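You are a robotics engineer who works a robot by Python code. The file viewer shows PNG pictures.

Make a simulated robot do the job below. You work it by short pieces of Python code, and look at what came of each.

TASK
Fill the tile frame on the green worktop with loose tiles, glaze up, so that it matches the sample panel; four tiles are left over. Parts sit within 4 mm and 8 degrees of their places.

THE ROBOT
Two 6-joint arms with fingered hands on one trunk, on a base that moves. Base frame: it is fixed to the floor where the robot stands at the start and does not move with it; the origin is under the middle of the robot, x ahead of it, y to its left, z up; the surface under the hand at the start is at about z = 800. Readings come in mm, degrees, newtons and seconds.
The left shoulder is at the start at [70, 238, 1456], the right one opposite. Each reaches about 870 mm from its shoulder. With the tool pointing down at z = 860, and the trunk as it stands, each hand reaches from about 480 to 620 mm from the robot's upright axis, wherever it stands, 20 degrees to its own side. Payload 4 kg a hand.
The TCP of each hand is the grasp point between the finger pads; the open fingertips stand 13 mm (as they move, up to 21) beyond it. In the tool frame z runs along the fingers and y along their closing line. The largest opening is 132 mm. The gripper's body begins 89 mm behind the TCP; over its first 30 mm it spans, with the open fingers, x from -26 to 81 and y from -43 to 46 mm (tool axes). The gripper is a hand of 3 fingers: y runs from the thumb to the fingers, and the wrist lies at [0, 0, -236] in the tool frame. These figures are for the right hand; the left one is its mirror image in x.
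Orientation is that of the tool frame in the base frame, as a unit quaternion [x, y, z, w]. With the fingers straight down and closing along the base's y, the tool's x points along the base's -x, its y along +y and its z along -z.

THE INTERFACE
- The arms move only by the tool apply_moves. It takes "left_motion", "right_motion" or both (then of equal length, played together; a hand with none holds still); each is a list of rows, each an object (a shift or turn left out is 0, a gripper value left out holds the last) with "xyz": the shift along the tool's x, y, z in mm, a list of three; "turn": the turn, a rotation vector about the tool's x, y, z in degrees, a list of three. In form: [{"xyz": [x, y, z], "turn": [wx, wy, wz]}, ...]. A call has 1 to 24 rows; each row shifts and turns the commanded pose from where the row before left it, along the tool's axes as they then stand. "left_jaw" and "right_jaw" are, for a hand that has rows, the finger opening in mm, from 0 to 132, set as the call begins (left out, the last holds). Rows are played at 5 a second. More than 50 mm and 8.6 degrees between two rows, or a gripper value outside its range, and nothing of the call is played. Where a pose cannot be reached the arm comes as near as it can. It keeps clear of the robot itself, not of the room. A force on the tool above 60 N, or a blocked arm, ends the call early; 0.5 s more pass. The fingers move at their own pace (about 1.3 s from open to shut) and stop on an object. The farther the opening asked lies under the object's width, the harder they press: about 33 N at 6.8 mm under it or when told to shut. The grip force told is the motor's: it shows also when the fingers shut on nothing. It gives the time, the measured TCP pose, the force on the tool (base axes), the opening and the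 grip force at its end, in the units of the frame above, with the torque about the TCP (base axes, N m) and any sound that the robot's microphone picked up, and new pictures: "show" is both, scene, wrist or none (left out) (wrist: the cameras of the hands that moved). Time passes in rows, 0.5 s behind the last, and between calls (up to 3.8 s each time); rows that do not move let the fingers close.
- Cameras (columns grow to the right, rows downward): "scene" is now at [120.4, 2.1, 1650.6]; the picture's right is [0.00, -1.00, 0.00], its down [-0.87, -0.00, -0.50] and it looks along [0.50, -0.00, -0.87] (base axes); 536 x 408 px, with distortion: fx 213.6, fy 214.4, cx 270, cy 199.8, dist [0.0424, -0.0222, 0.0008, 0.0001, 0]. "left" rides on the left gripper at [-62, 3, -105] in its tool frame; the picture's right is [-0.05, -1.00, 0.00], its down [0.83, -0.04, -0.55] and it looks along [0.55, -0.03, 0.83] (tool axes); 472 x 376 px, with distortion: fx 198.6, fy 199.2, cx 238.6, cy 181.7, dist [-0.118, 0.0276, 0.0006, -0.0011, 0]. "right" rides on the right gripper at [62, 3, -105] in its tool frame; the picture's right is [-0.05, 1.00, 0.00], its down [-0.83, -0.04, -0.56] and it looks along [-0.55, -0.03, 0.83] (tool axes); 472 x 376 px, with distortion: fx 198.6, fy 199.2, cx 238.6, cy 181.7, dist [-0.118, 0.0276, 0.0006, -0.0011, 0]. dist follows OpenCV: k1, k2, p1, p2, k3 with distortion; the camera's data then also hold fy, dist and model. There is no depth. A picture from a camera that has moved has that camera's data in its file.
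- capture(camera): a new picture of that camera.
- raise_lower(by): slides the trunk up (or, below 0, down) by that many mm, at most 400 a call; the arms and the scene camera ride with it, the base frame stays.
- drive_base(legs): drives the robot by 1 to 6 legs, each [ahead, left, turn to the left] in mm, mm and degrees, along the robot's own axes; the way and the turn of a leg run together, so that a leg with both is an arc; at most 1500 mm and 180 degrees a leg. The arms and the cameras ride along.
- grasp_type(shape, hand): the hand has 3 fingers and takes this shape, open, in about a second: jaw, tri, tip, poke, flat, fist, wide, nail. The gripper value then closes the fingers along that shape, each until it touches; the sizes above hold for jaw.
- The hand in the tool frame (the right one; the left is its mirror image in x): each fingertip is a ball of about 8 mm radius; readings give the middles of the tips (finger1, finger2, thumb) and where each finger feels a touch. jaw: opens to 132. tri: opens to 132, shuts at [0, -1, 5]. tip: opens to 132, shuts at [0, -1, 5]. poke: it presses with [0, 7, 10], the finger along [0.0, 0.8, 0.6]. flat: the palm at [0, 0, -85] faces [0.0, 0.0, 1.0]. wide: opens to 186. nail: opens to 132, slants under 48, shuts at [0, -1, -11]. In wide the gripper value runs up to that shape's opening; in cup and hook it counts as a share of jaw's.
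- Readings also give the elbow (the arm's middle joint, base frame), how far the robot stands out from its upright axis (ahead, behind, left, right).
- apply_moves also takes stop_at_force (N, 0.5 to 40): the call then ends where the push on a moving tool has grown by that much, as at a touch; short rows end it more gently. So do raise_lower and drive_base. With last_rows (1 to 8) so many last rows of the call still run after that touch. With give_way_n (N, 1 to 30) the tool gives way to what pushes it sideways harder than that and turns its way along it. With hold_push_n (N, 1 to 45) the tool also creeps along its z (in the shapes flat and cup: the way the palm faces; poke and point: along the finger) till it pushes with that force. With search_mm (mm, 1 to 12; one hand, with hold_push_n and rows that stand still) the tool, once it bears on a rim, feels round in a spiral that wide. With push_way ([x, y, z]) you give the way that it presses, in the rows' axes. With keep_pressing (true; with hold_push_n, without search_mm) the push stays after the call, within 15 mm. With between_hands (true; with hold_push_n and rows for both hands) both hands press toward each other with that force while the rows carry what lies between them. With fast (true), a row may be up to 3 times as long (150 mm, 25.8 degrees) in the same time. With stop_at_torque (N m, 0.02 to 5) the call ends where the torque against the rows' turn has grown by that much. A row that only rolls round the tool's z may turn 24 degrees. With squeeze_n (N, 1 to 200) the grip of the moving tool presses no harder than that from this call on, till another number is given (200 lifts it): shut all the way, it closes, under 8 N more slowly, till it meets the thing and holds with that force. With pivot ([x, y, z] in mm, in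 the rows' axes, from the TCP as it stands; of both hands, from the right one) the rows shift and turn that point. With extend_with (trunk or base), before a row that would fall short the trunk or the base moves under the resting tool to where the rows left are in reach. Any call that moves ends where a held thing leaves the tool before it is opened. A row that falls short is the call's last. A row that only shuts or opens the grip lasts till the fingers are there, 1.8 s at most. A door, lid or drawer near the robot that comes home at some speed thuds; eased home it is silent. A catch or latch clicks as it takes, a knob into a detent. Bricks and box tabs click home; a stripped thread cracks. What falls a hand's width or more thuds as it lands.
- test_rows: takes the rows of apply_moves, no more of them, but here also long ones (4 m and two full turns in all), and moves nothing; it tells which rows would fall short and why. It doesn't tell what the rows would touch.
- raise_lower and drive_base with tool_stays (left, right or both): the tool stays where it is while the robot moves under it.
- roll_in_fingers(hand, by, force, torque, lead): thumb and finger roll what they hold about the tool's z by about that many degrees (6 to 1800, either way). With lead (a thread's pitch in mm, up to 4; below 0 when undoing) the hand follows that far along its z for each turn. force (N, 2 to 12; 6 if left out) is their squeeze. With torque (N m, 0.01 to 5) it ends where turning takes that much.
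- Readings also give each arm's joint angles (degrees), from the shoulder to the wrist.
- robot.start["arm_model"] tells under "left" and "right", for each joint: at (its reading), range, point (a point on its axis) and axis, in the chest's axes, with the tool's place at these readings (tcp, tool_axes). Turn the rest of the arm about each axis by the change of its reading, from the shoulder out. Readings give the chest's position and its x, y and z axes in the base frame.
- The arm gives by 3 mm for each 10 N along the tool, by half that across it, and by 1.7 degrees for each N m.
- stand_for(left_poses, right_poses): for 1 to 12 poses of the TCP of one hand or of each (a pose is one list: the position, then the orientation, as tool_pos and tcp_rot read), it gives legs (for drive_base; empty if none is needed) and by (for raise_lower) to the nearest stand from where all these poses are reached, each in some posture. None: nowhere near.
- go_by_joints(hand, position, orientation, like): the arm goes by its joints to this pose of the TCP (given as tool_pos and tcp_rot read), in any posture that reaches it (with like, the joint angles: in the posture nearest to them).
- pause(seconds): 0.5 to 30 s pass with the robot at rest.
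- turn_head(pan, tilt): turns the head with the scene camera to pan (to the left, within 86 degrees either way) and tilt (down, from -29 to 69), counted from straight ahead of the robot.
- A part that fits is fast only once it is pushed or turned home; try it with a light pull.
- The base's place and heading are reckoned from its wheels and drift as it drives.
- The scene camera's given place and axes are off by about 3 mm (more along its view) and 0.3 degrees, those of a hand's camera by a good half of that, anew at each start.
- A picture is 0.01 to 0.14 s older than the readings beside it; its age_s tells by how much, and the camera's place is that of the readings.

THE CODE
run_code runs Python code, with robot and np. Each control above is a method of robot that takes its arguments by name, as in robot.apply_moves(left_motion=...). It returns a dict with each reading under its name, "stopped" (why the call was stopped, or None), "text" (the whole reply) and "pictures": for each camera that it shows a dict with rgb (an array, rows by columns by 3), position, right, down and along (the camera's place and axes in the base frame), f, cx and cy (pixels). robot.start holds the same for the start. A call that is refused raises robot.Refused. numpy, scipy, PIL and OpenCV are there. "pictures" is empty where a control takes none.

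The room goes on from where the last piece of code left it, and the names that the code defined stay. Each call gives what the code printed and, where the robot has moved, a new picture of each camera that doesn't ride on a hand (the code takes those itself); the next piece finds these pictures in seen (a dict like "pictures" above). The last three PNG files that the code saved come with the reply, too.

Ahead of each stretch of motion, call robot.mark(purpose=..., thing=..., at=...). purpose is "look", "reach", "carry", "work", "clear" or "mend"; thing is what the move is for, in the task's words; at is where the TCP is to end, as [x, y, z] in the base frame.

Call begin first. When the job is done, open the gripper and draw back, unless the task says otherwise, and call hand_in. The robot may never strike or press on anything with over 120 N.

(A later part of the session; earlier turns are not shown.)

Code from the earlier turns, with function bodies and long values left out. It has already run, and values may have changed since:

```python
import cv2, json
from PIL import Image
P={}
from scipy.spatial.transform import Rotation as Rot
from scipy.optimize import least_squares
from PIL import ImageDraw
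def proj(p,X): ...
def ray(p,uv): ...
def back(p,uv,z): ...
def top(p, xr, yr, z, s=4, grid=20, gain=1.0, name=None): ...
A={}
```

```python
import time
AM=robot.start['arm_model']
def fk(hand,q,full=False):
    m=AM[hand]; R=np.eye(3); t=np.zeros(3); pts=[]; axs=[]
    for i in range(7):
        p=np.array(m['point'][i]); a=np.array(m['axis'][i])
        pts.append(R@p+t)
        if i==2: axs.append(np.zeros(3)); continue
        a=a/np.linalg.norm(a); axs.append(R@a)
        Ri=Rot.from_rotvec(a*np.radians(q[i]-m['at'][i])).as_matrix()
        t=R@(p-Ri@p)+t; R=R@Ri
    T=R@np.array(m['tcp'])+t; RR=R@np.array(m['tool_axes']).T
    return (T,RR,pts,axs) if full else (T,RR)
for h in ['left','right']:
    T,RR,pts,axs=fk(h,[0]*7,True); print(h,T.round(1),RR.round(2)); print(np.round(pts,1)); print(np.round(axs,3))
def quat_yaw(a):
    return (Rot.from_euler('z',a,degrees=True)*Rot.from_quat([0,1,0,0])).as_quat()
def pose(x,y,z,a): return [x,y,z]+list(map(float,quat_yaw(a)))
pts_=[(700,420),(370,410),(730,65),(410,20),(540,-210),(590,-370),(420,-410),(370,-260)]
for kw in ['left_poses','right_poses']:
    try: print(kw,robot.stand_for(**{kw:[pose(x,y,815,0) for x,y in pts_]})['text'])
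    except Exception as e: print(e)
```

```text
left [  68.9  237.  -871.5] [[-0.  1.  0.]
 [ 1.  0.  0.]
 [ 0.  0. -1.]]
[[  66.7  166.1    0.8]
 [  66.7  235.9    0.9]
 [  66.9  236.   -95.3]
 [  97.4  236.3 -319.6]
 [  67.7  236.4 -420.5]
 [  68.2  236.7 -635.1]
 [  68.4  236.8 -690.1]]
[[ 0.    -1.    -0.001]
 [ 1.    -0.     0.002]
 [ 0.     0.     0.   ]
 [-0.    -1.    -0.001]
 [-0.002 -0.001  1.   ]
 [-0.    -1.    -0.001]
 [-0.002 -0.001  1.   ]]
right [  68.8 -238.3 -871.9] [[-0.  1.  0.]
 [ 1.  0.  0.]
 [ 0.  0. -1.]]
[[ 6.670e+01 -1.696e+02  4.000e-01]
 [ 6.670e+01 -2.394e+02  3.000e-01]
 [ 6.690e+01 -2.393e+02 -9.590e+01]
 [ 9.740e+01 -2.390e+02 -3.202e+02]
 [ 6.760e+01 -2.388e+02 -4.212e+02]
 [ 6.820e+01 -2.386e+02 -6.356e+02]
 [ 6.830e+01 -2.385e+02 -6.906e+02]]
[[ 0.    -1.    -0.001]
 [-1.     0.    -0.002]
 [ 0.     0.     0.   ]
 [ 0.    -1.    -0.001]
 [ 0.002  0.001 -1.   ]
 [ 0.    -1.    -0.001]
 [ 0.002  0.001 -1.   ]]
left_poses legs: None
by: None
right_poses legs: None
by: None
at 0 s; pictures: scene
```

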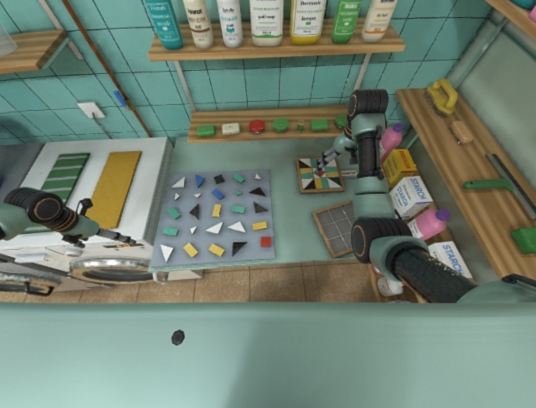

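```python
def Ry(a): c,s=np.cos(a),np.sin(a); return np.array([[c,0,s],[0,1,0],[-s,0,c]])
def Rx(a): c,s=np.cos(a),np.sin(a); return np.array([[1,0,0],[0,c,-s],[0,s,c]])
def Rz(a): c,s=np.cos(a),np.sin(a); return np.array([[c,-s,0],[s,c,0],[0,0,1]])
U=np.array([30.5,0,-320.5]); F=np.array([-29.3,0,-315.4]); T0=np.array([[0,1,0],[1,0,0],[0,0,-1.]])
LIM=np.array([[-66,170],[-23,147],[-1,1],[2,144],[-164,164],[-115,115],[-172,172]],float)
def wrap(a): return (a+180)%360-180
def ik(hand,p,R):
    # p,R in chest frame; returns list of (q, elbow)
    sg=1 if hand=='left' else -1
    S=np.array([66.7,sg*237.6,0.6]); w=p-236*R[:,2]-S; d=np.linalg.norm(w)
    lu,lf=np.linalg.norm(U),np.linalg.norm(F); c=(d*d-lu*lu-lf*lf)/(2*lu*lf)
    if abs(c)>1: return []
    q4=np.arccos(c)+np.arctan2(U[0],-U[2])-np.arctan2(F[0],-F[2])
    w0=U+Ry(-q4)@F; b=-w0[2]; s=sg*w[1]/b
    if abs(s)>1: return []
    out=[]
    for q2 in (np.arcsin(s),np.pi-np.arcsin(s)):
        w1=Rx(sg*q2)@w0
        q1=np.arctan2(w[0],-w[2])-np.arctan2(w1[0],-w1[2]); q1=np.radians(wrap(np.degrees(q1)-50)+50)
        R2=Ry(-q1)@Rx(sg*q2); R4=R2@Ry(-q4)
        M=R4.T@R@T0.T   # = Rz(s*q5) Ry(-q6) Rz(s*q7)
        for f in (1,-1):
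            be=f*np.arccos(np.clip(M[2,2],-1,1)); al=np.arctan2(f*M[1,2],f*M[0,2]); ga=np.arctan2(f*M[2,1],-f*M[2,0])
            q=np.degrees([q1,q2,0,q4,sg*al,-be,sg*ga]); out.append((q,S+R2@U))
    return out
for h in ['left','right']:
    T,RR=fk(h,AM[h]['at']); print(AM[h]['at']); [print('  ',q.round(1)) for q,e in ik(h,T,RR)]
def margin(q): 
    m=np.minimum(q-LIM[:,0],LIM[:,1]-q); m[2]=99; return m
def Rdown(a): return Rz(np.radians(a))@np.diag([-1,1,-1.])
import matplotlib; matplotlib.use('Agg'); import matplotlib.pyplot as plt
fig,ax=plt.subplots(2,3,figsize=(18,12))
xs=np.arange(-500,760,20); ys=np.arange(-900,60,20)
for k,dz in enumerate([0,-80,-160,-240,-320,-380]):
    Mp=np.full((len(xs),len(ys)),np.nan)
    for i,x in enumerate(xs):
        for j,y in enumerate(ys):
            best=-99
            for q,e in ik('right',np.array([x,y,815-(1455.4+dz)]),Rdown(0)):
                m=margin(q); m[6]=99; m[3]=min(q[3]-15,144-q[3]); best=max(best,m.min())
            if best>0: Mp[i,j]=best
    a=ax.flat[k]; im=a.pcolormesh(ys,xs,Mp,vmin=0,vmax=30); a.set_title(str(dz)); a.invert_xaxis(); a.set_aspect(1); a.grid()
plt.tight_layout(); plt.savefig('a.png',dpi=80)
```

```text
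[-30.01, 80.05, 0.0, 103.25, 73.04, -63.03, 104.62]
   [-30.3  80.5   0.  103.5  73.2 -62.6 105. ]
   [ -30.3   80.5    0.   103.5 -106.8   62.6  -75. ]
   [-45.3  99.5   0.  103.5  85.5 -43.9 109.3]
   [-45.3  99.5   0.  103.5 -94.5  43.9 -70.7]
[34.21, -1.2, 0.0, 81.14, -1.09, -115.29, -89.79]
   [  34.2   -1.     0.    81.1   -0.8 -115.1  -89.8]
   [ 34.2  -1.    0.   81.1 179.2 115.1  90.2]
   [ -65.2  181.     0.    81.1 -179.1  -33.5  -89.8]
   [-65.2 181.    0.   81.1   0.9  33.5  90.2]
Traceback (most recent call last):
  File "code5", line 32, in <module>
    import matplotlib; matplotlib.use('Agg'); import matplotlib.pyplot as plt
    ^^^^^^^^^^^^^^^^^
ModuleNotFoundError: No module named 'matplotlib'
at 0 s; pictures: none, as the robot has not moved
```

```python
def wristmargin(hand,Pw):
    # vectorised, tool straight down; Pw = TCP in chest frame (...,3). returns best margin (deg) over branch 1 and 2, and q's of branch 1
    sg=1 if hand=='left' else -1
    w=Pw+np.array([0,0,236.])-np.array([66.7,sg*237.6,0.6]); d=np.linalg.norm(w,axis=-1)
    lu,lf=np.linalg.norm(U),np.linalg.norm(F); c=(d*d-lu*lu-lf*lf)/(2*lu*lf); ok=abs(c)<1
    q4=np.arccos(np.clip(c,-1,1))+np.arctan2(U[0],-U[2])-np.arctan2(F[0],-F[2])
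    fx=F[0]*np.cos(q4)-F[2]*np.sin(q4); fz=F[0]*np.sin(q4)+F[2]*np.cos(q4)
    a=U[0]+fx; b=-(U[2]+fz); s=sg*w[...,1]/b; ok&=abs(s)<1
    q2=np.arcsin(np.clip(s,-1,1)); q1=np.arctan2(w[...,0],-w[...,2])-np.arctan2(a,b*np.cos(q2))
    dx,dz=np.sin(q4),-np.cos(q4)*np.cos(q2)
    down=-(dx*np.sin(q1)+dz*np.cos(q1)); q6=np.arccos(np.clip(down,-1,1))
    q1,q2,q4,q6=map(np.degrees,(q1,q2,q4,q6))
    m=np.minimum.reduce([q1+66,q2+23,q4-25,144-q4,115-q6,88-q2]); m=np.where(ok,m,-50)
    return m,(q1,q2,q4,q6)
xs=np.arange(760,-500,-5); ys=np.arange(60,-900,-5); X,Y=np.meshgrid(xs,ys,indexing='ij')
tiles_=[]
for dz in [0,-80,-160,-240,-320,-380]:
    m,_=wristmargin('right',np.stack([X,Y,np.full(X.shape,815-1455.4-dz)],-1))
    im=cv2.applyColorMap(np.clip(m*8,0,255).astype(np.uint8),cv2.COLORMAP_VIRIDIS)[...,::-1].copy(); im[m<0]=255
    im[(X%100==0)|(Y%100==0)]=180; im[(X==0)|(Y==0)]=(255,0,0)
    tiles_.append(cv2.resize(im,None,fx=2.4,fy=2.4,interpolation=cv2.INTER_NEAREST))
Image.fromarray(np.vstack([np.hstack(tiles_[:3]),np.hstack(tiles_[3:])])).save('a.png')
TP=np.array([(692,426),(733,63),(724,157),(622,425),(629,335),(646,58),(537,420),(543,329),(551,237),(556,146),(563,53),(453,416),(460,324),(466,232),(473,139),(478,48),(369,410),(376,317),(375,215),(388,135),(408,20)],float)
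FP=np.array([(520,-210),(575,-360),(420,-408),(372,-256)],float)
for hand in ['left','right']:
    res=[]
    for th in range(-90,91,10):
        best=None
        for dz in range(-400,1,40):
            bx,by=np.meshgrid(np.arange(-200,160,20),np.arange(-400,700,20),indexing='ij')
            c,s=np.cos(np.radians(th)),np.sin(np.radians(th)); Pp=np.vstack([TP,FP])
            dx=Pp[:,0]-bx[...,None]; dy=Pp[:,1]-by[...,None]
            mm=[]
            for z in (812,860):
                m,_=wristmargin(hand,np.stack([c*dx+s*dy,-s*dx+c*dy,np.full(dx.shape,z-1455.4-dz)],-1)); mm.append(m)
            m=np.minimum(*mm); n=(m[...,:21]>1).sum(-1)*(m[...,21:].min(-1)>3)+np.clip(m.min(-1),0,20)/100
            i=np.unravel_index(n.argmax(),n.shape)
            if best is None or n[i]>best[0]: best=(round(n[i],2),dz,bx[i],by[i])
        print(hand,th,best)
```

```text
left -90 (np.float64(2.0), -80, np.int64(140), np.int64(180))
left -80 (np.float64(5.0), 0, np.int64(100), np.int64(80))
left -70 (np.float64(6.0), 0, np.int64(40), np.int64(0))
left -60 (np.float64(7.0), 0, np.int64(40), np.int64(-60))
left -50 (np.float64(8.0), 0, np.int64(60), np.int64(-100))
left -40 (np.float64(9.0), 0, np.int64(0), np.int64(-220))
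left -30 (np.float64(8.0), 0, np.int64(0), np.int64(-280))
left -20 (np.float64(6.0), -40, np.int64(-40), np.int64(-380))
left -10 (np.float64(0.0), -400, np.int64(-200), np.int64(-400))
left 0 (np.float64(0.0), -400, np.int64(-200), np.int64(-400))
left 10 (np.float64(0.0), -400, np.int64(-200), np.int64(-400))
left 20 (np.float64(0.0), -400, np.int64(-200), np.int64(-400))
left 30 (np.float64(0.0), -400, np.int64(-200), np.int64(-400))
left 40 (np.float64(0.0), -400, np.int64(-200), np.int64(-400))
left 50 (np.float64(0.0), -400, np.int64(-200), np.int64(-400))
left 60 (np.float64(0.0), -400, np.int64(-200), np.int64(-400))
left 70 (np.float64(0.0), -400, np.int64(-200), np.int64(-400))
left 80 (np.float64(0.0), -400, np.int64(-200), np.int64(-400))
left 90 (np.float64(0.0), -400, np.int64(-200), np.int64(-400))
right -90 (np.float64(0.0), -400, np.int64(-200), np.int64(-400))
right -80 (np.float64(0.0), -400, np.int64(-200), np.int64(-400))
right -70 (np.float64(0.0), -400, np.int64(-200), np.int64(-400))
right -60 (np.float64(0.0), -400, np.int64(-200), np.int64(-400))
right -50 (np.float64(0.0), -400, np.int64(-200), np.int64(-400))
right -40 (np.float64(0.0), -400, np.int64(-200), np.int64(-400))
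right -30 (np.float64(0.0), -400, np.int64(-200), np.int64(-400))
right -20 (np.float64(0.0), -400, np.int64(-200), np.int64(-400))
right -10 (np.float64(3.0), -160, np.int64(120), np.int64(260))
right 0 (np.float64(4.0), -120, np.int64(40), np.int64(180))
right 10 (np.float64(5.0), -120, np.int64(0), np.int64(120))
right 20 (np.float64(7.0), -40, np.int64(20), np.int64(100))
right 30 (np.float64(9.0), 0, np.int64(20), np.int64(80))
right 40 (np.float64(6.0), 0, np.int64(-60), np.int64(-40))
right 50 (np.float64(3.0), -40, np.int64(40), np.int64(-260))
right 60 (np.float64(3.0), -80, np.int64(80), np.int64(-360))
right 70 (np.float64(3.0), -40, np.int64(120), np.int64(-400))
right 80 (np.float64(0.0), -400, np.int64(-200), np.int64(-400))
right 90 (np.float64(0.0), -400, np.int64(-200), np.int64(-400))
at 0 s; pictures: a.png
```

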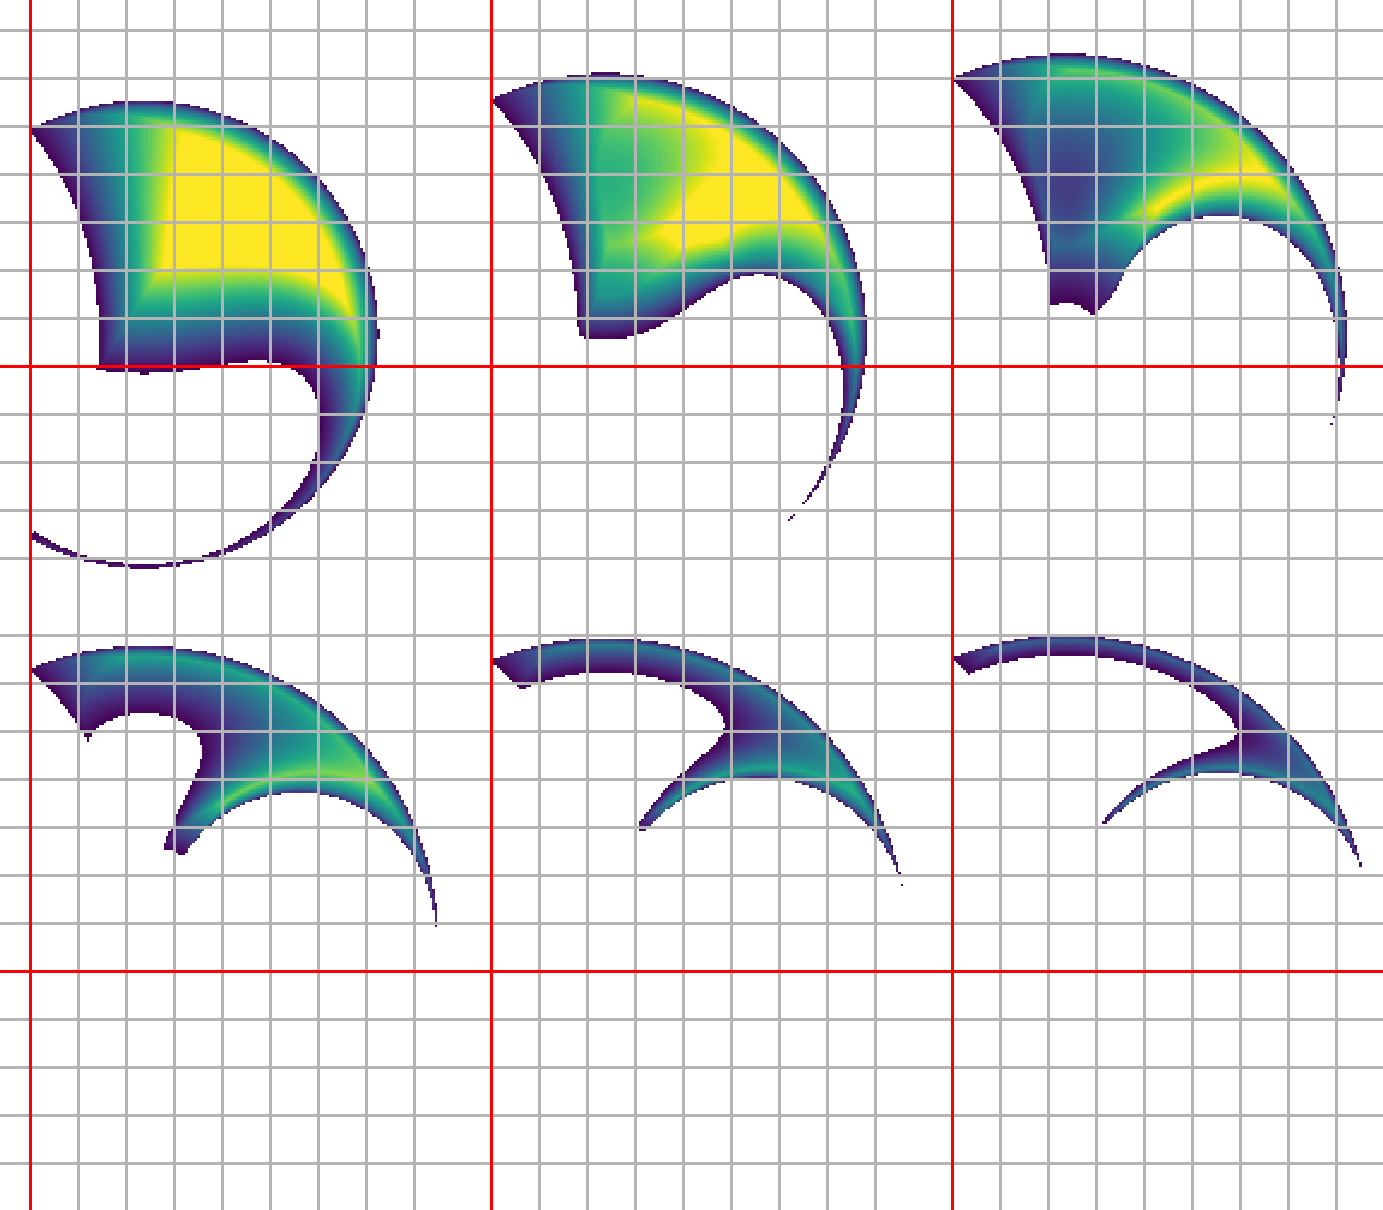

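```python
def crop(p,u0,v0,u1,v1,s=10,gain=1.0,name=None,ticks=10):
    im=p['rgb'].astype(np.float32)
    uu,vv=np.meshgrid(u0+(np.arange(int((u1-u0)*s))+.5)/s,v0+(np.arange(int((v1-v0)*s))+.5)/s)
    o=cv2.remap(im,uu.astype(np.float32),vv.astype(np.float32),cv2.INTER_CUBIC)
    I=Image.fromarray(np.clip(o*gain,0,255).astype(np.uint8)); d=ImageDraw.Draw(I)
    if ticks:
        for u in range(int(np.ceil(u0/ticks))*ticks,int(u1),ticks): d.line([((u-u0)*s,0),((u-u0)*s,6)],fill='red'); d.text(((u-u0)*s-8,8),str(u),fill='red')
        for v in range(int(np.ceil(v0/ticks))*ticks,int(v1),ticks): d.line([(0,(v-v0)*s),(6,(v-v0)*s)],fill='red'); d.text((8,(v-v0)*s-5),str(v),fill='red')
    if name: I.save(name)
    return I
crop(A['left'],340,0,472,140,s=10,name='a.png')
crop(A['right'],90,0,300,150,s=7,gain=1.6,name='b.png')
crop(A['left'],20,120,420,260,s=4,gain=1.3,name='c.png')
```

```text
at 0 s; pictures: a.png, b.png, c.png
```

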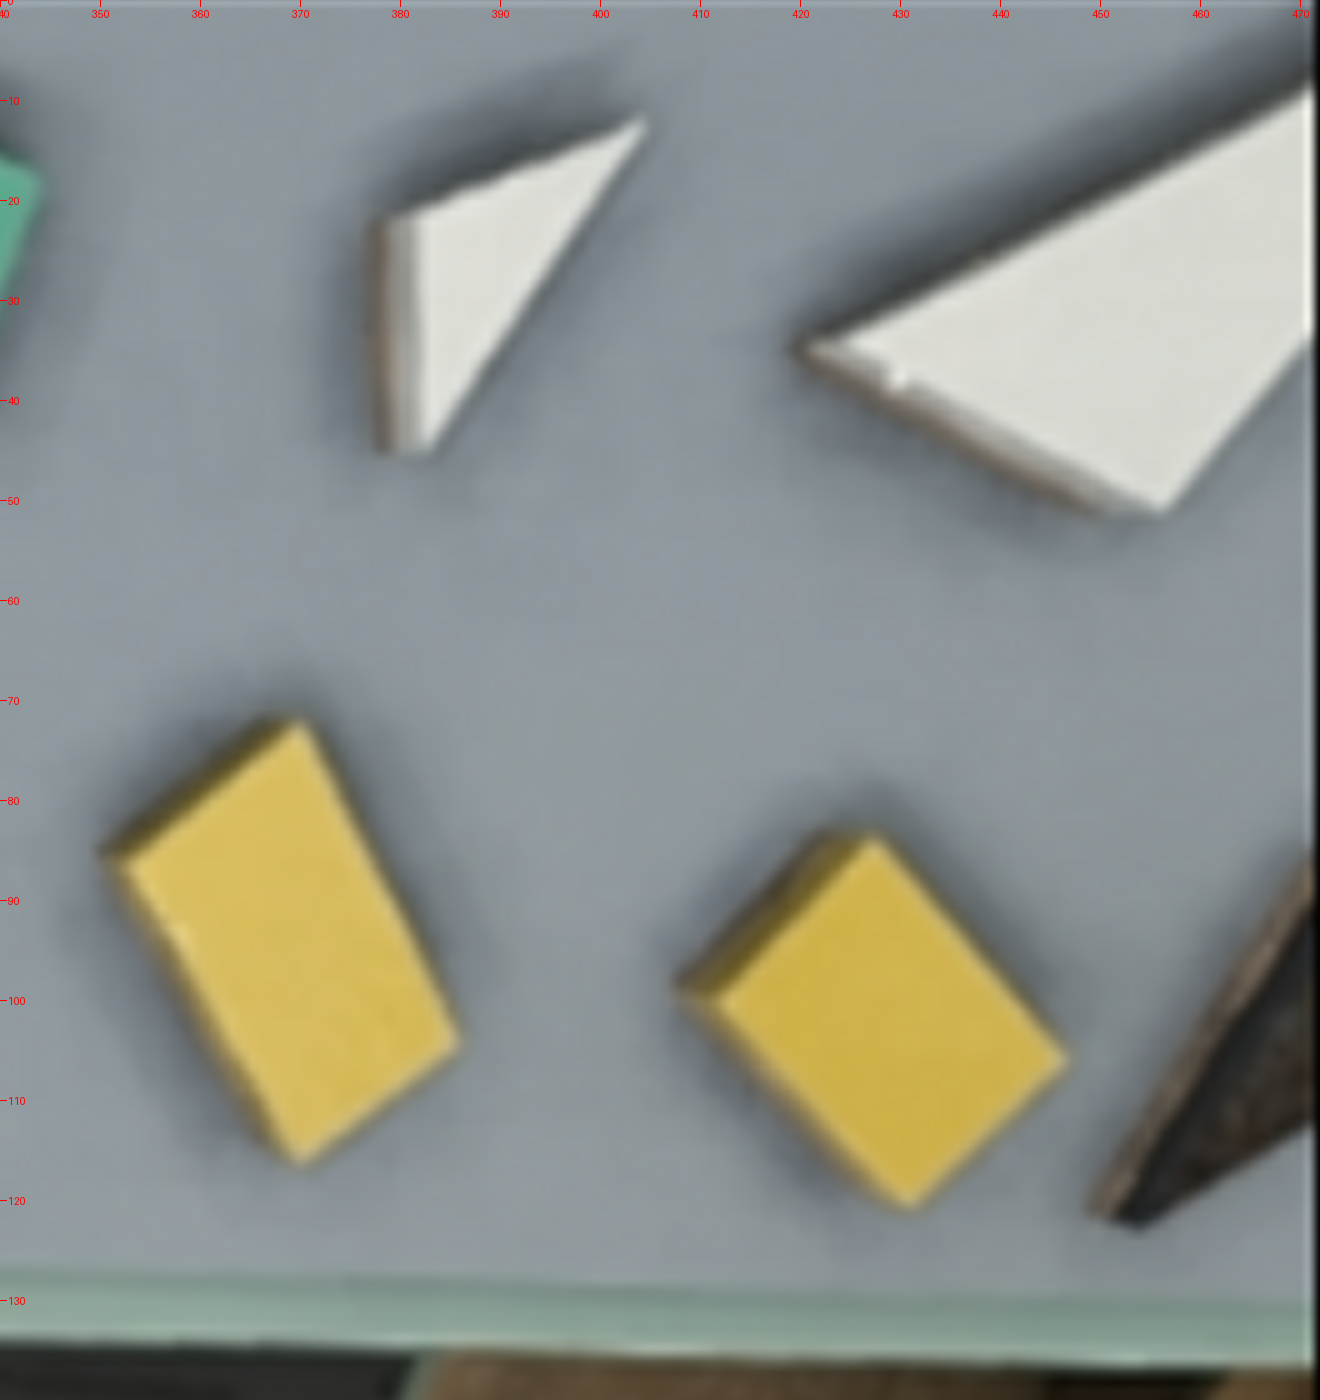

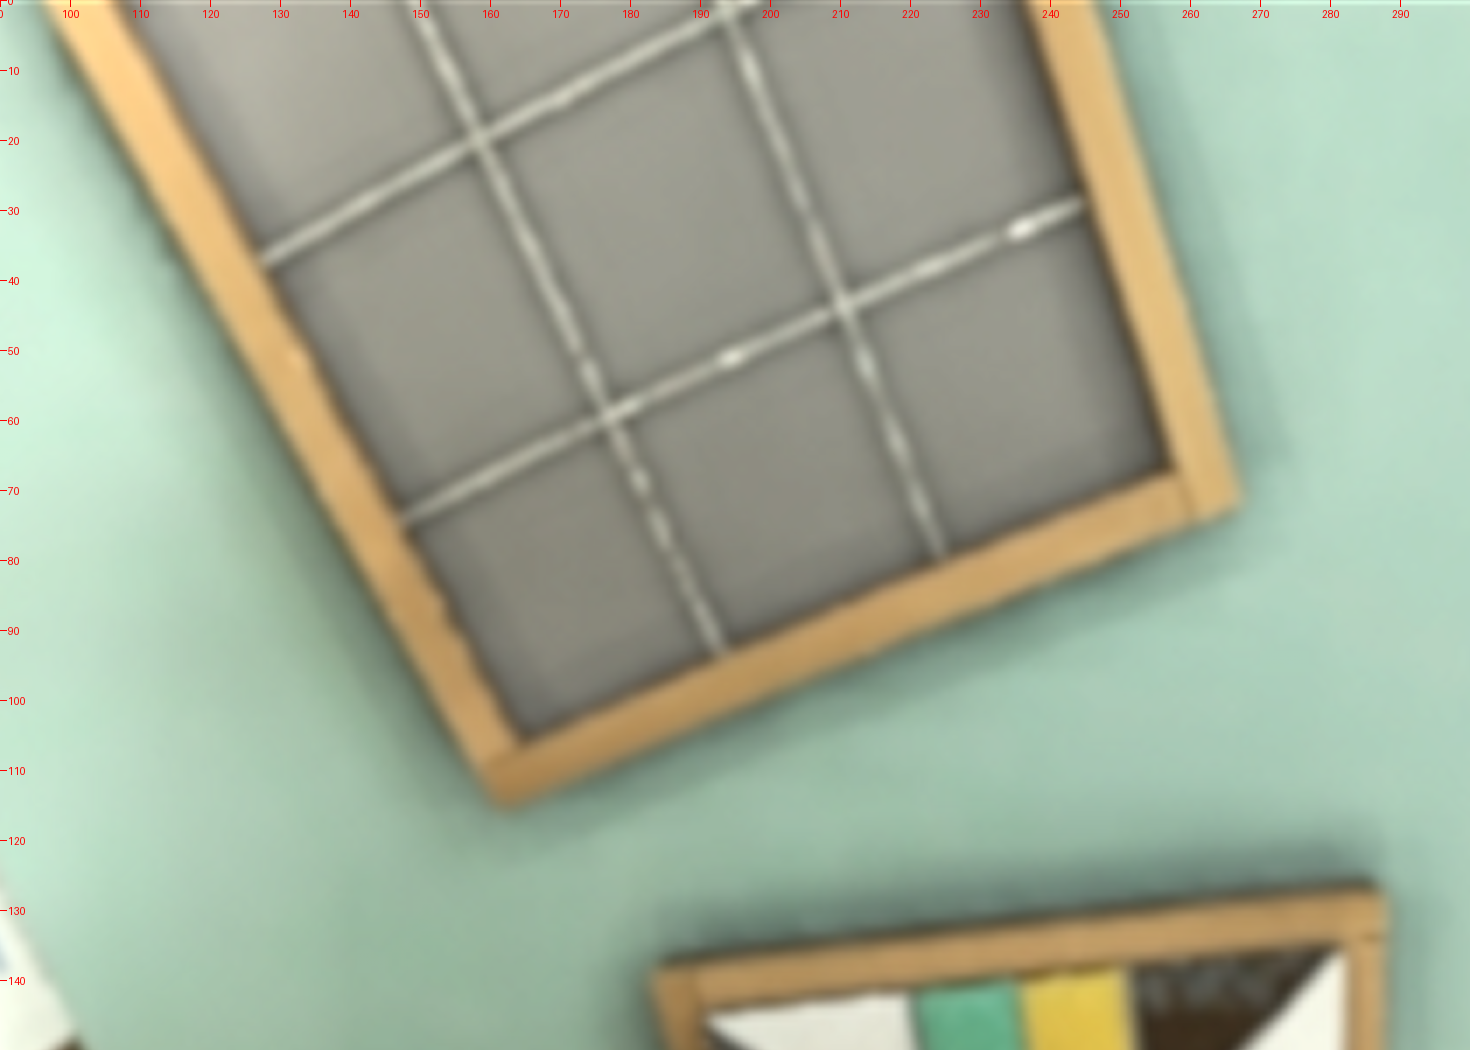

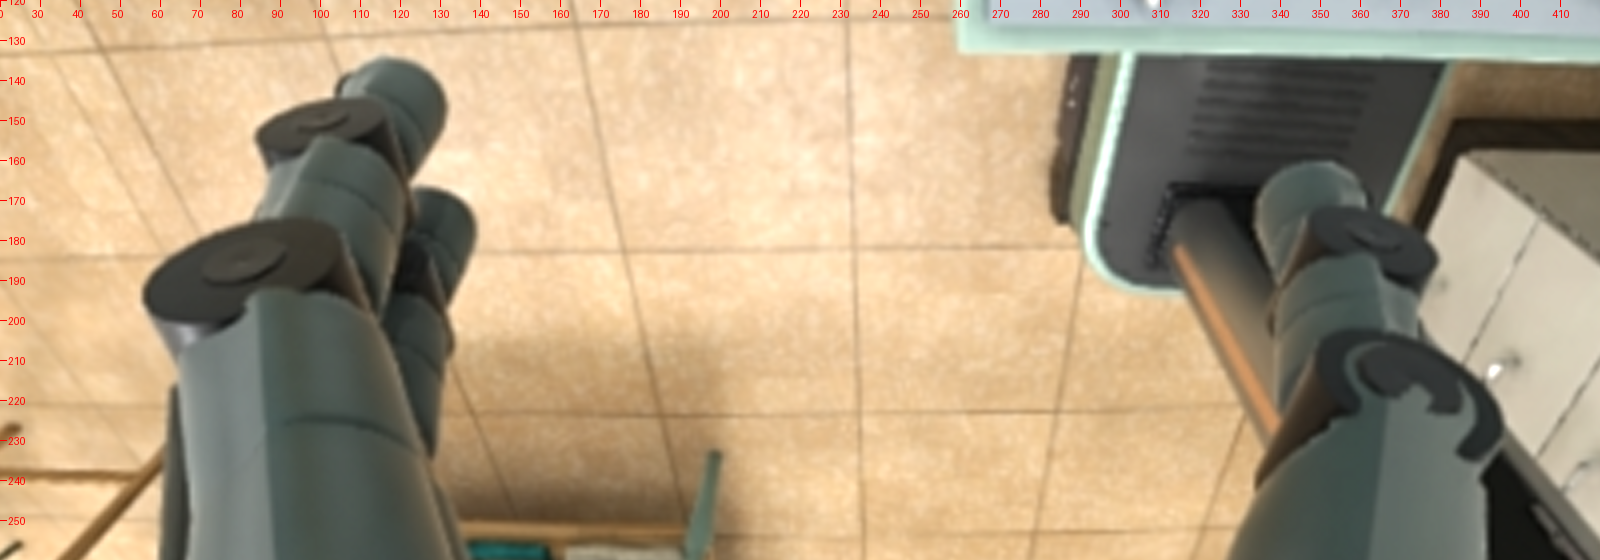

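```python
def vheight(p,uv_top,uv_bot,ztop):
    X=back(p,uv_top,ztop)[0]
    f=lambda h: proj(p,X-np.array([0,0,h[0]]))-np.array(uv_bot)
    s=least_squares(f,[8.]); return s.x[0],s.fun
print(vheight(A['left'],(383,45.6),(377.3,45.6),812), vheight(A['left'],(411.3,100.2),(407,98.5),812), vheight(A['left'],(424.5,34.2),(418.8,34.8),812))
top(A['left'],(-1300,600),(-900,1400),0,s=0.6,grid=100,name='a.png')
top(A['scene'],(-100,900),(-1100,1300),0,s=0.6,grid=100,name='b.png')
def tri(p1,uv1,p2,uv2):
    d1=ray(p1,uv1)[0]; d2=ray(p2,uv2)[0]; t=np.linalg.lstsq(np.stack([d1,-d2],1),p2['position']-p1['position'],rcond=None)[0]
    a=p1['position']+t[0]*d1; b=p2['position']+t[1]*d2; return ((a+b)/2).round(1),np.linalg.norm(a-b).round(1)
S=A['scene']
print('washer corner',tri(S,(428/3,720/3),A['left'],(745/3,168/3)))
print('table corner',tri(S,(448/3,806/3),A['left'],(781/3,400/3)))
print('low shelf soap',tri(S,(959/3,373/3),A['right'],(750/3,846/3)))
print('white soap',tri(S,(692/3,383/3),A['right'],(1315/3,785/3)))
print('starch box',tri(S,(1262/3,531/3),A['right'],(0/3,355/3)))
print('brush',tri(S,(1345/3,338/3),A['right'],(100/3,1060/3)))
```

```text
(np.float64(12.772572659539653), array([0.00922575, 0.23199647])) (np.float64(9.706454121664608), array([-0.10930568,  0.35864997])) (np.float64(9.161489805798151), array([0.01946182, 0.15259156]))
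washer corner (array([407.2, 502.8, 833.3]), np.float64(1.2))
table corner (array([301.3, 469.5, 798.1]), np.float64(13.7))
low shelf soap (array([ 906.3, -222.7,  969.5]), np.float64(5.6))
white soap (array([883.4, 180.4, 969.6]), np.float64(5.0))
starch box (array([ 564.9, -521.6,  995.1]), np.float64(63.2))
brush (array([ 857. , -630.4, 1099.6]), np.float64(116.3))
at 0 s; pictures: a.png, b.png
```

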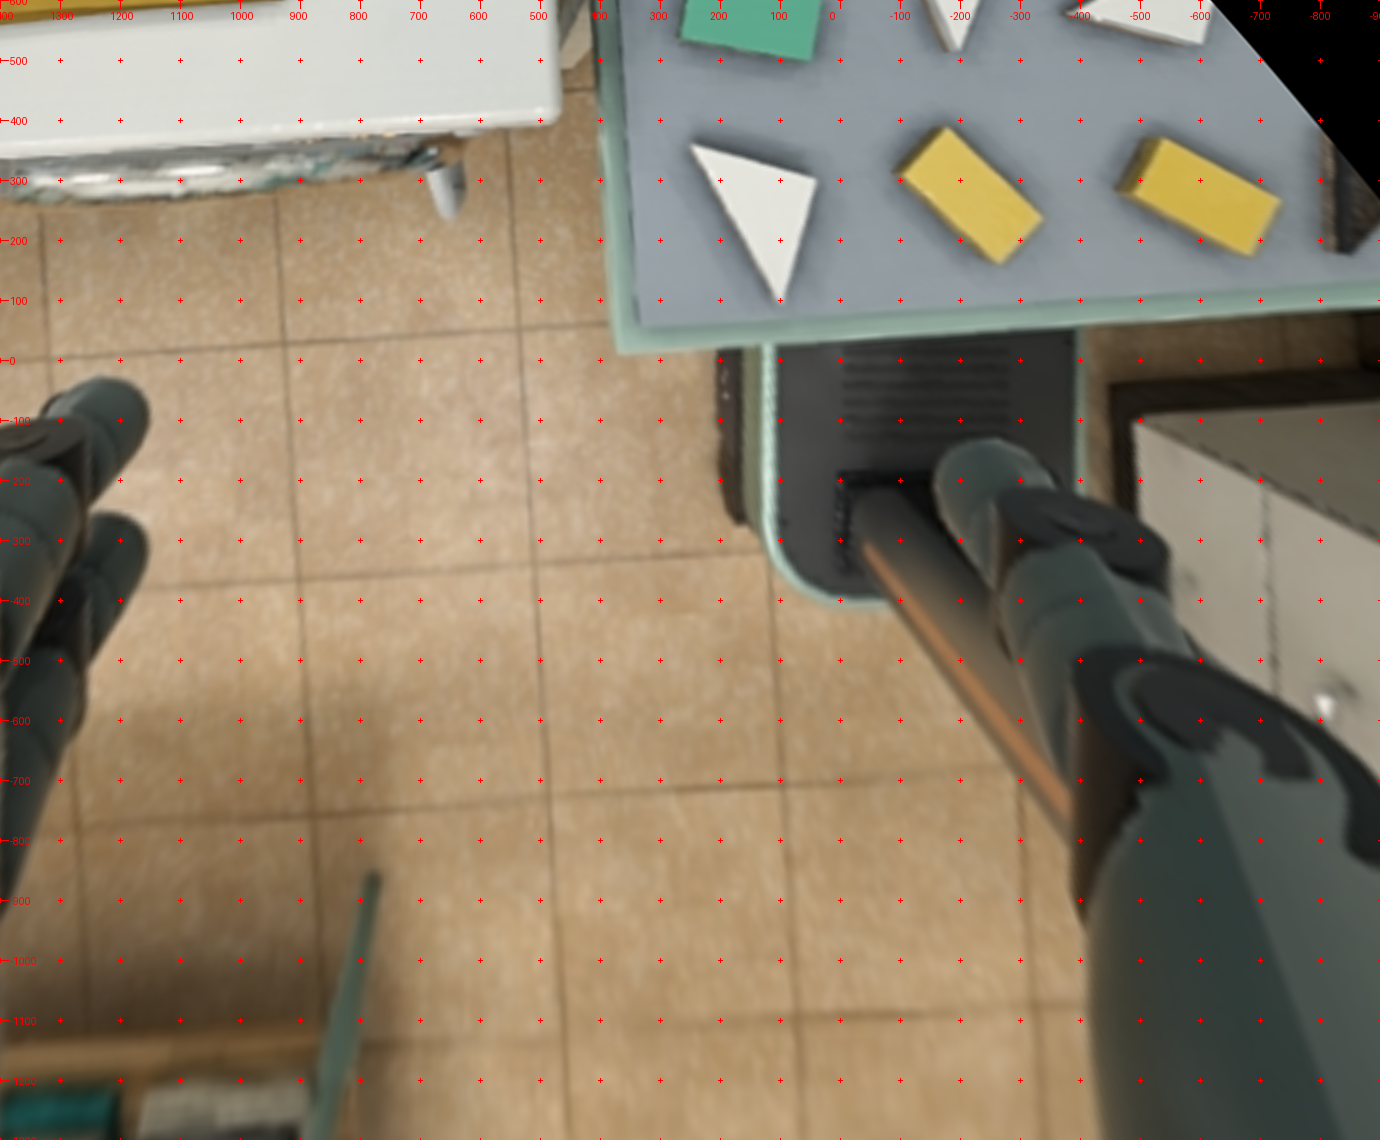

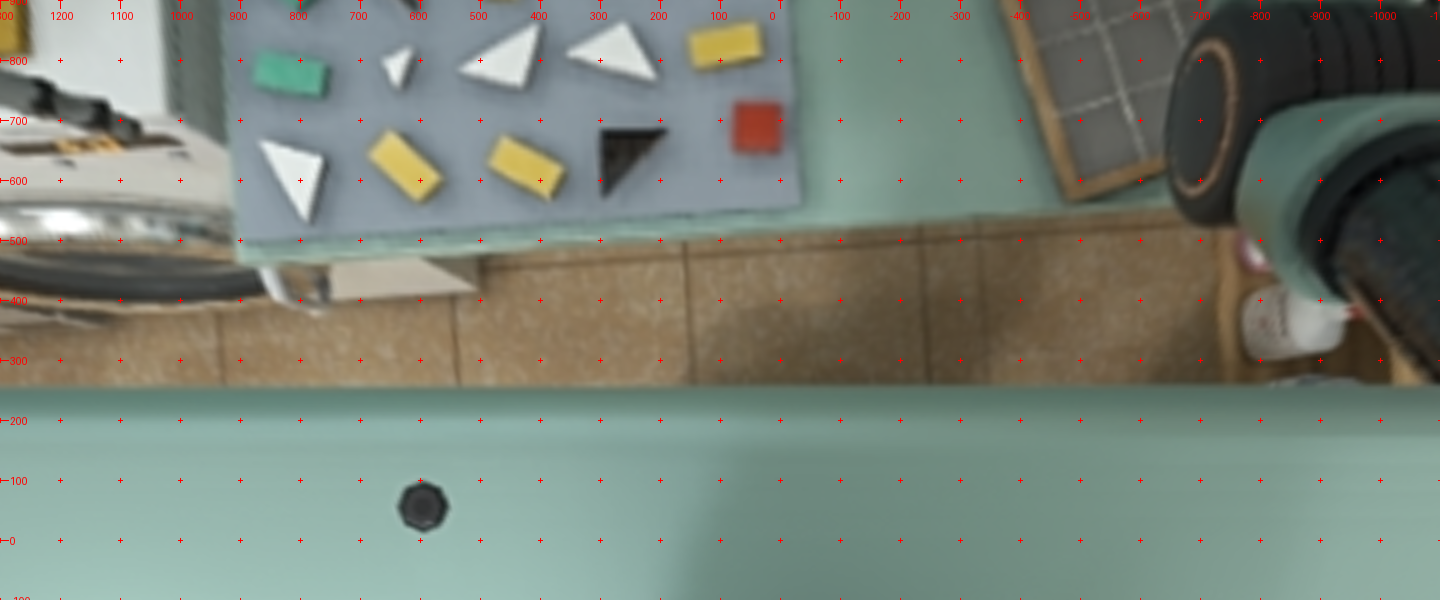

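```python
crop(A['scene'],360,70,536,300,s=6,gain=1.2,name='a.png')
crop(A['right'],0,0,140,376,s=4,gain=1.7,name='b.png',ticks=20)
```

```text
at 0 s; pictures: a.png, b.png
```

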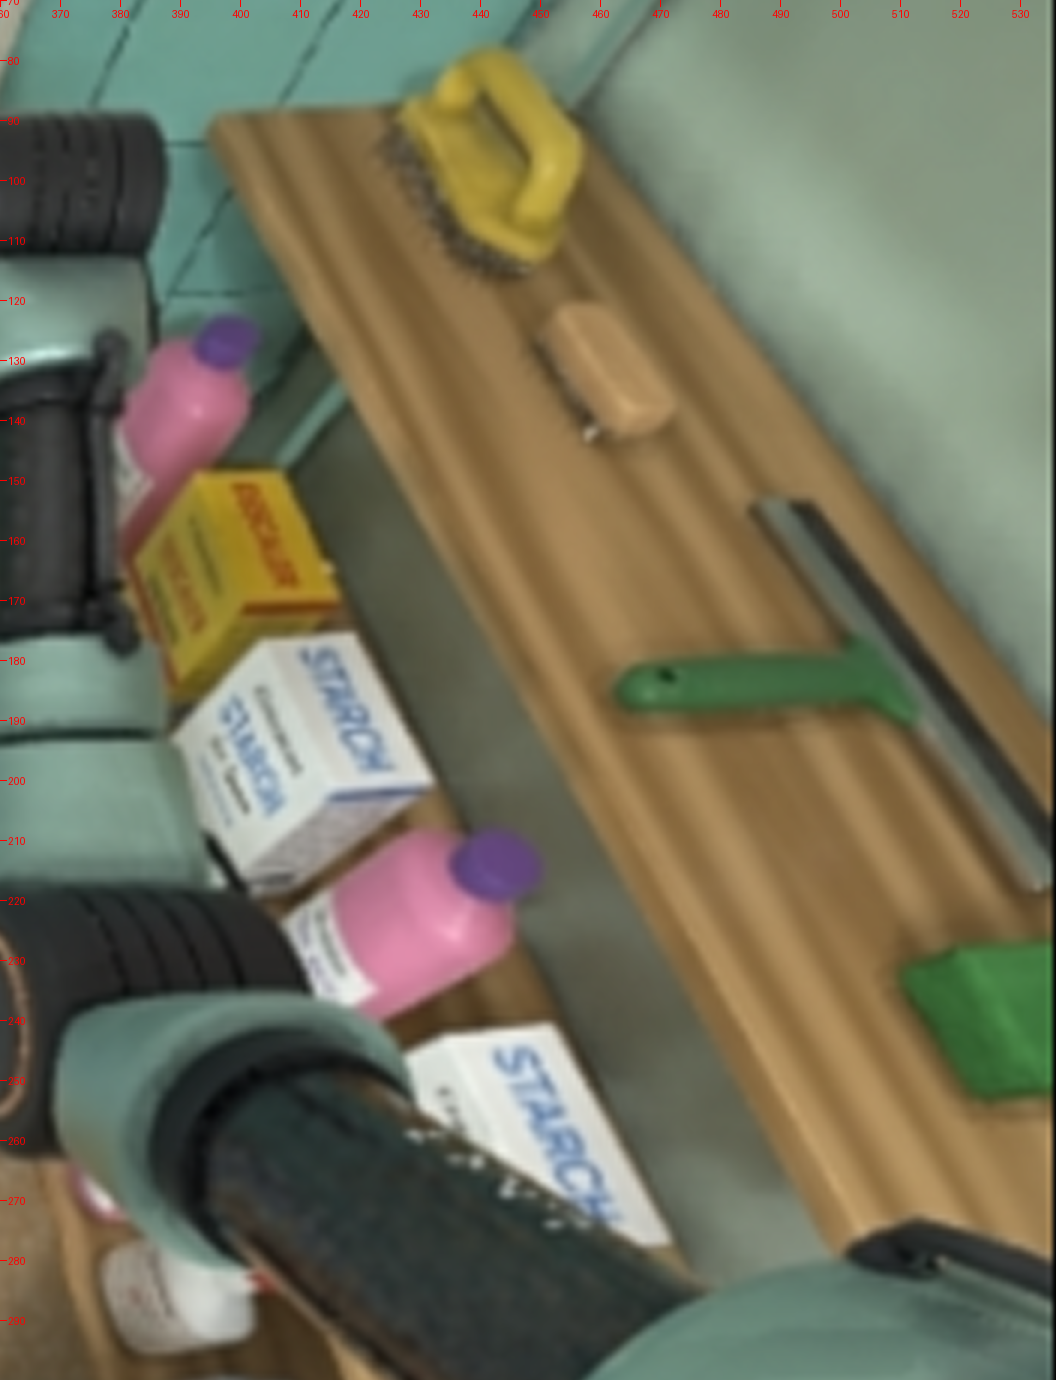

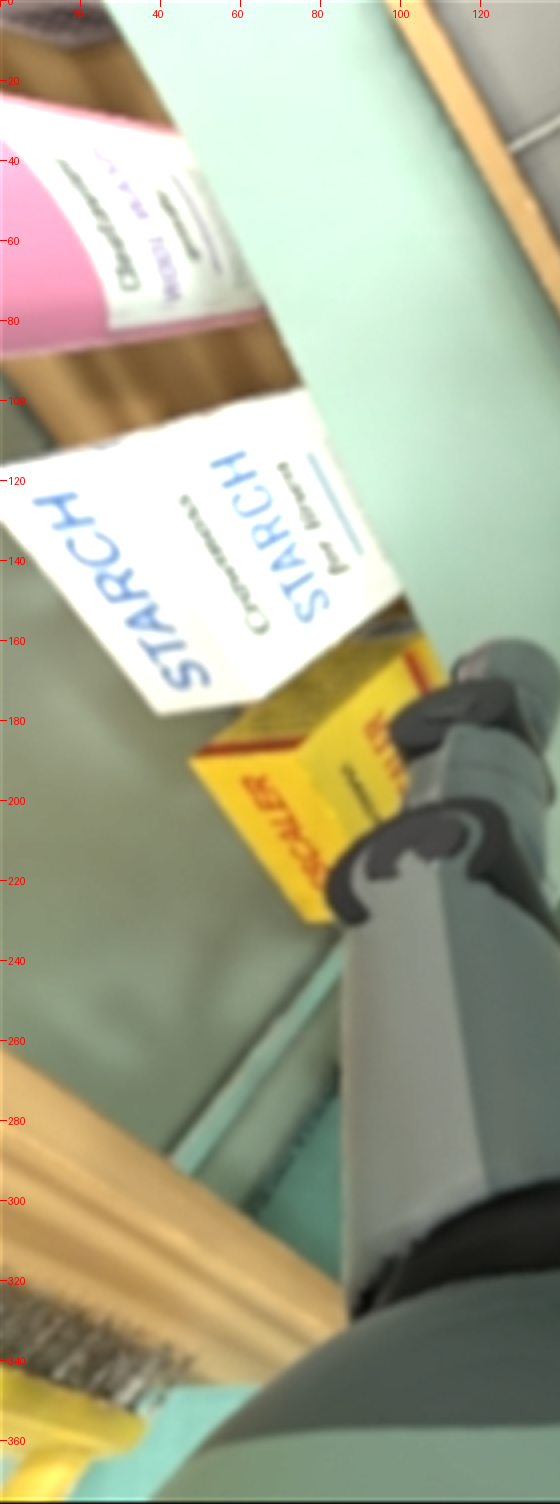

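```python
R_=A['right']
print('starch top far inner',tri(S,(403.5,176),R_,(64.5,175)), 'outer',tri(S,(419,175.5),R_,(40,178.5)))
print('starch top near inner',tri(S,(415,201.5),R_,(25,111)))
print('descaler',tri(S,(416.5,170),R_,(47.5,189)))
print('brush far',tri(S,(426,88),R_,(36,356)))
for z in (1100,1130,1160): print(z,back(S,[(395,89),(498,276)],z).round(),)
print(back(R_,[(25,0),(110,170)],799).round())
# ---- shapes, in own axes (x along, y across), origin: centroid
def rect(a,b): return np.array([[a/2,b/2],[-a/2,b/2],[-a/2,-b/2],[a/2,-b/2]])
def tria(L):  # apex on +y, hypotenuse at y=-h/3
    h=L/np.sqrt(2); return np.array([[0,2*h/3],[-h,-h/3],[h,-h/3]])
def place2(poly,x,y,a):
    c,s=np.cos(np.radians(a)),np.sin(np.radians(a)); return poly@np.array([[c,s],[-s,c]])+[x,y]
def samp(im,uv):
    sh=uv.shape[:-1]; u=uv.reshape(1,-1,2).astype(np.float64)
    from scipy.ndimage import map_coordinates
    return np.stack([map_coordinates(im[...,k],[u[0,:,1],u[0,:,0]],order=3,prefilter=False,mode='nearest') for k in range(im.shape[2])],-1).reshape(sh+(im.shape[2],))
def coef(p):
    from scipy.ndimage import spline_filter
    if 'co' not in p: p['co']=np.stack([spline_filter(p['rgb'][...,k].astype(float),3) for k in range(3)],-1)
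    return p['co']
def edge_pts(poly,step=2.0,skip=3.0):
    pts=[];ns=[];ids=[]
    for i in range(len(poly)):
        a,b=poly[i],poly[(i+1)%len(poly)]; L=np.linalg.norm(b-a); t=(b-a)/L
        for s in np.linspace(skip,L-skip,max(2,int((L-2*skip)/step)+1)): pts.append(a+t*s); ns.append([t[1],-t[0]]); ids.append(i)
    return np.array(pts),np.array(ns),np.array(ids)
def find_edges(p,X,N,rng,mode='grad'):
    # X (n,3) points, N (n,3) outward normals; returns offset in mm along N, strength, px per mm
    uv=proj(p,X); uv2=proj(p,X+0.5*N); Tn=np.cross(N,[0,0,1.]); uv3=proj(p,X+0.5*Tn)
    t=uv3-uv; t/=np.linalg.norm(t,axis=1,keepdims=True)+1e-9; n=np.stack([t[:,1],-t[:,0]],1); k=((uv2-uv)*n).sum(1)*2; n*=np.sign(k)[:,None]; k=abs(k)+1e-9
    ss=np.arange(-rng,rng+.01,0.1)
    G=0
    for dt in (-0.7,0,0.7):
        Q=uv[:,None]+dt*t[:,None]+ss[None,:,None]*n[:,None]
        G=G+(samp(coef(p),Q+0.4*n[:,None])-samp(coef(p),Q-0.4*n[:,None]))/2.4
    g=np.linalg.norm(G,axis=-1); j=g.argmax(1); st=g.max(1); H,W=p['rgb'].shape[:2]
    ok=(j>0)&(j<len(ss)-1)&(uv[:,0]>2)&(uv[:,0]<W-3)&(uv[:,1]>2)&(uv[:,1]<H-3)
    return ss[j]/k,st*ok,k
def fit_poly(p,poly,x,y,a,z,rngs=(3,2,1.5),free_size=False,minst=6,verbose=False):
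    par=np.array([x,y,a,0.]); pts,ns,ids=edge_pts(poly)
    for rng in rngs:
        X=place2(pts+par[3]*ns,*par[:3]); N=place2(ns,0,0,par[2])
        d,st,k=find_edges(p,np.c_[X,np.full(len(X),z)],np.c_[N,np.zeros(len(N))],rng); ok=st>minst
        E=X+d[:,None]*N
        def res(q):
            X=place2(pts+(q[3] if free_size else 0)*ns,*q[:3]); N=place2(ns,0,0,q[2]); return np.r_[(((E-X)*N).sum(1)*k)[ok],(q-par)*[.01,.01,.01,.01]]
        s=least_squares(res,par,loss='cauchy',f_scale=0.3); par=s.x
    r=s.fun[:-4]/k[ok]
    per=[round(float(np.median(r[ids[ok]==i])),2) if (ids[ok]==i).any() else None for i in range(len(poly))]
    return par,per,int(ok.sum())
for nm,p,poly,g in [('gr L',A['left'],rect(59.5,29),(452,417,80)),('y1',A['left'],rect(59.5,29),(371,318,45)),('y2',A['left'],rect(59.5,29),(370,212,62)),('wt',A['left'],tria(58),(365,412,30)),('st',A['left'],tria(27),(458,322,-20)),
                    ('y R',R_,rect(59.5,29),(478,50,100)),('g R',R_,rect(59.5,29),(556,147,80)),('bt R',R_,tria(58),(563,53,54))]:
    print(nm,fit_poly(p,poly,*g,812,free_size=True))
```

```text
starch top far inner (array([ 695.1, -595.7,  861.8]), np.float64(5.0)) outer (array([ 705.9, -674.1,  851.2]), np.float64(4.4))
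starch top near inner (array([ 563.8, -601. ,  862.1]), np.float64(7.1))
descaler (array([ 733.8, -670.6,  853.9]), np.float64(6.2))
brush far (array([ 994. , -665.7, 1082.4]), np.float64(7.2))
1100 [[ 965. -515. 1100.]
 [ 225. -553. 1100.]]
1130 [[ 919. -487. 1130.]
 [ 220. -523. 1130.]]
1160 [[ 873. -458. 1160.]
 [ 214. -493. 1160.]]
[[ 413. -551.  799.]
 [ 721. -536.  799.]]
gr L (array([ 4.51184518e+02,  4.16922197e+02,  7.99757296e+01, -1.25204696e-01]), [0.11, -0.14, -0.0, -0.12], 78)
y1 (array([3.71478745e+02, 3.17776347e+02, 4.68408380e+01, 1.04889577e-02]), [0.11, -0.18, 0.02, -0.15], 78)
y2 (array([3.70890885e+02, 2.13391635e+02, 6.18385019e+01, 7.77456647e-02]), [0.01, -0.22, 0.0, -0.18], 78)
wt (array([363.72243929, 410.52701573,  31.40243686,  -0.98420573]), [-0.04, -0.06, 0.02], 23)
st (array([ 4.57099647e+02,  3.23213116e+02, -2.09316481e+01,  4.25636848e-01]), [0.1, -0.02, 0.01], 39)
y R (array([ 4.77722119e+02,  5.09054058e+01,  1.00362246e+02, -1.15805772e-01]), [0.02, -0.17, 0.13, -0.17], 78)
g R (array([ 5.56154027e+02,  1.48145334e+02,  7.90812349e+01, -3.17256237e-01]), [0.12, -0.23, 0.16, -0.24], 78)
bt R (array([563.26373926,  53.88272901,  56.26152664,   1.38054443]), [-0.03, 0.05, -0.01], 89)
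at 0 s; pictures: none, as the robot has not moved
```

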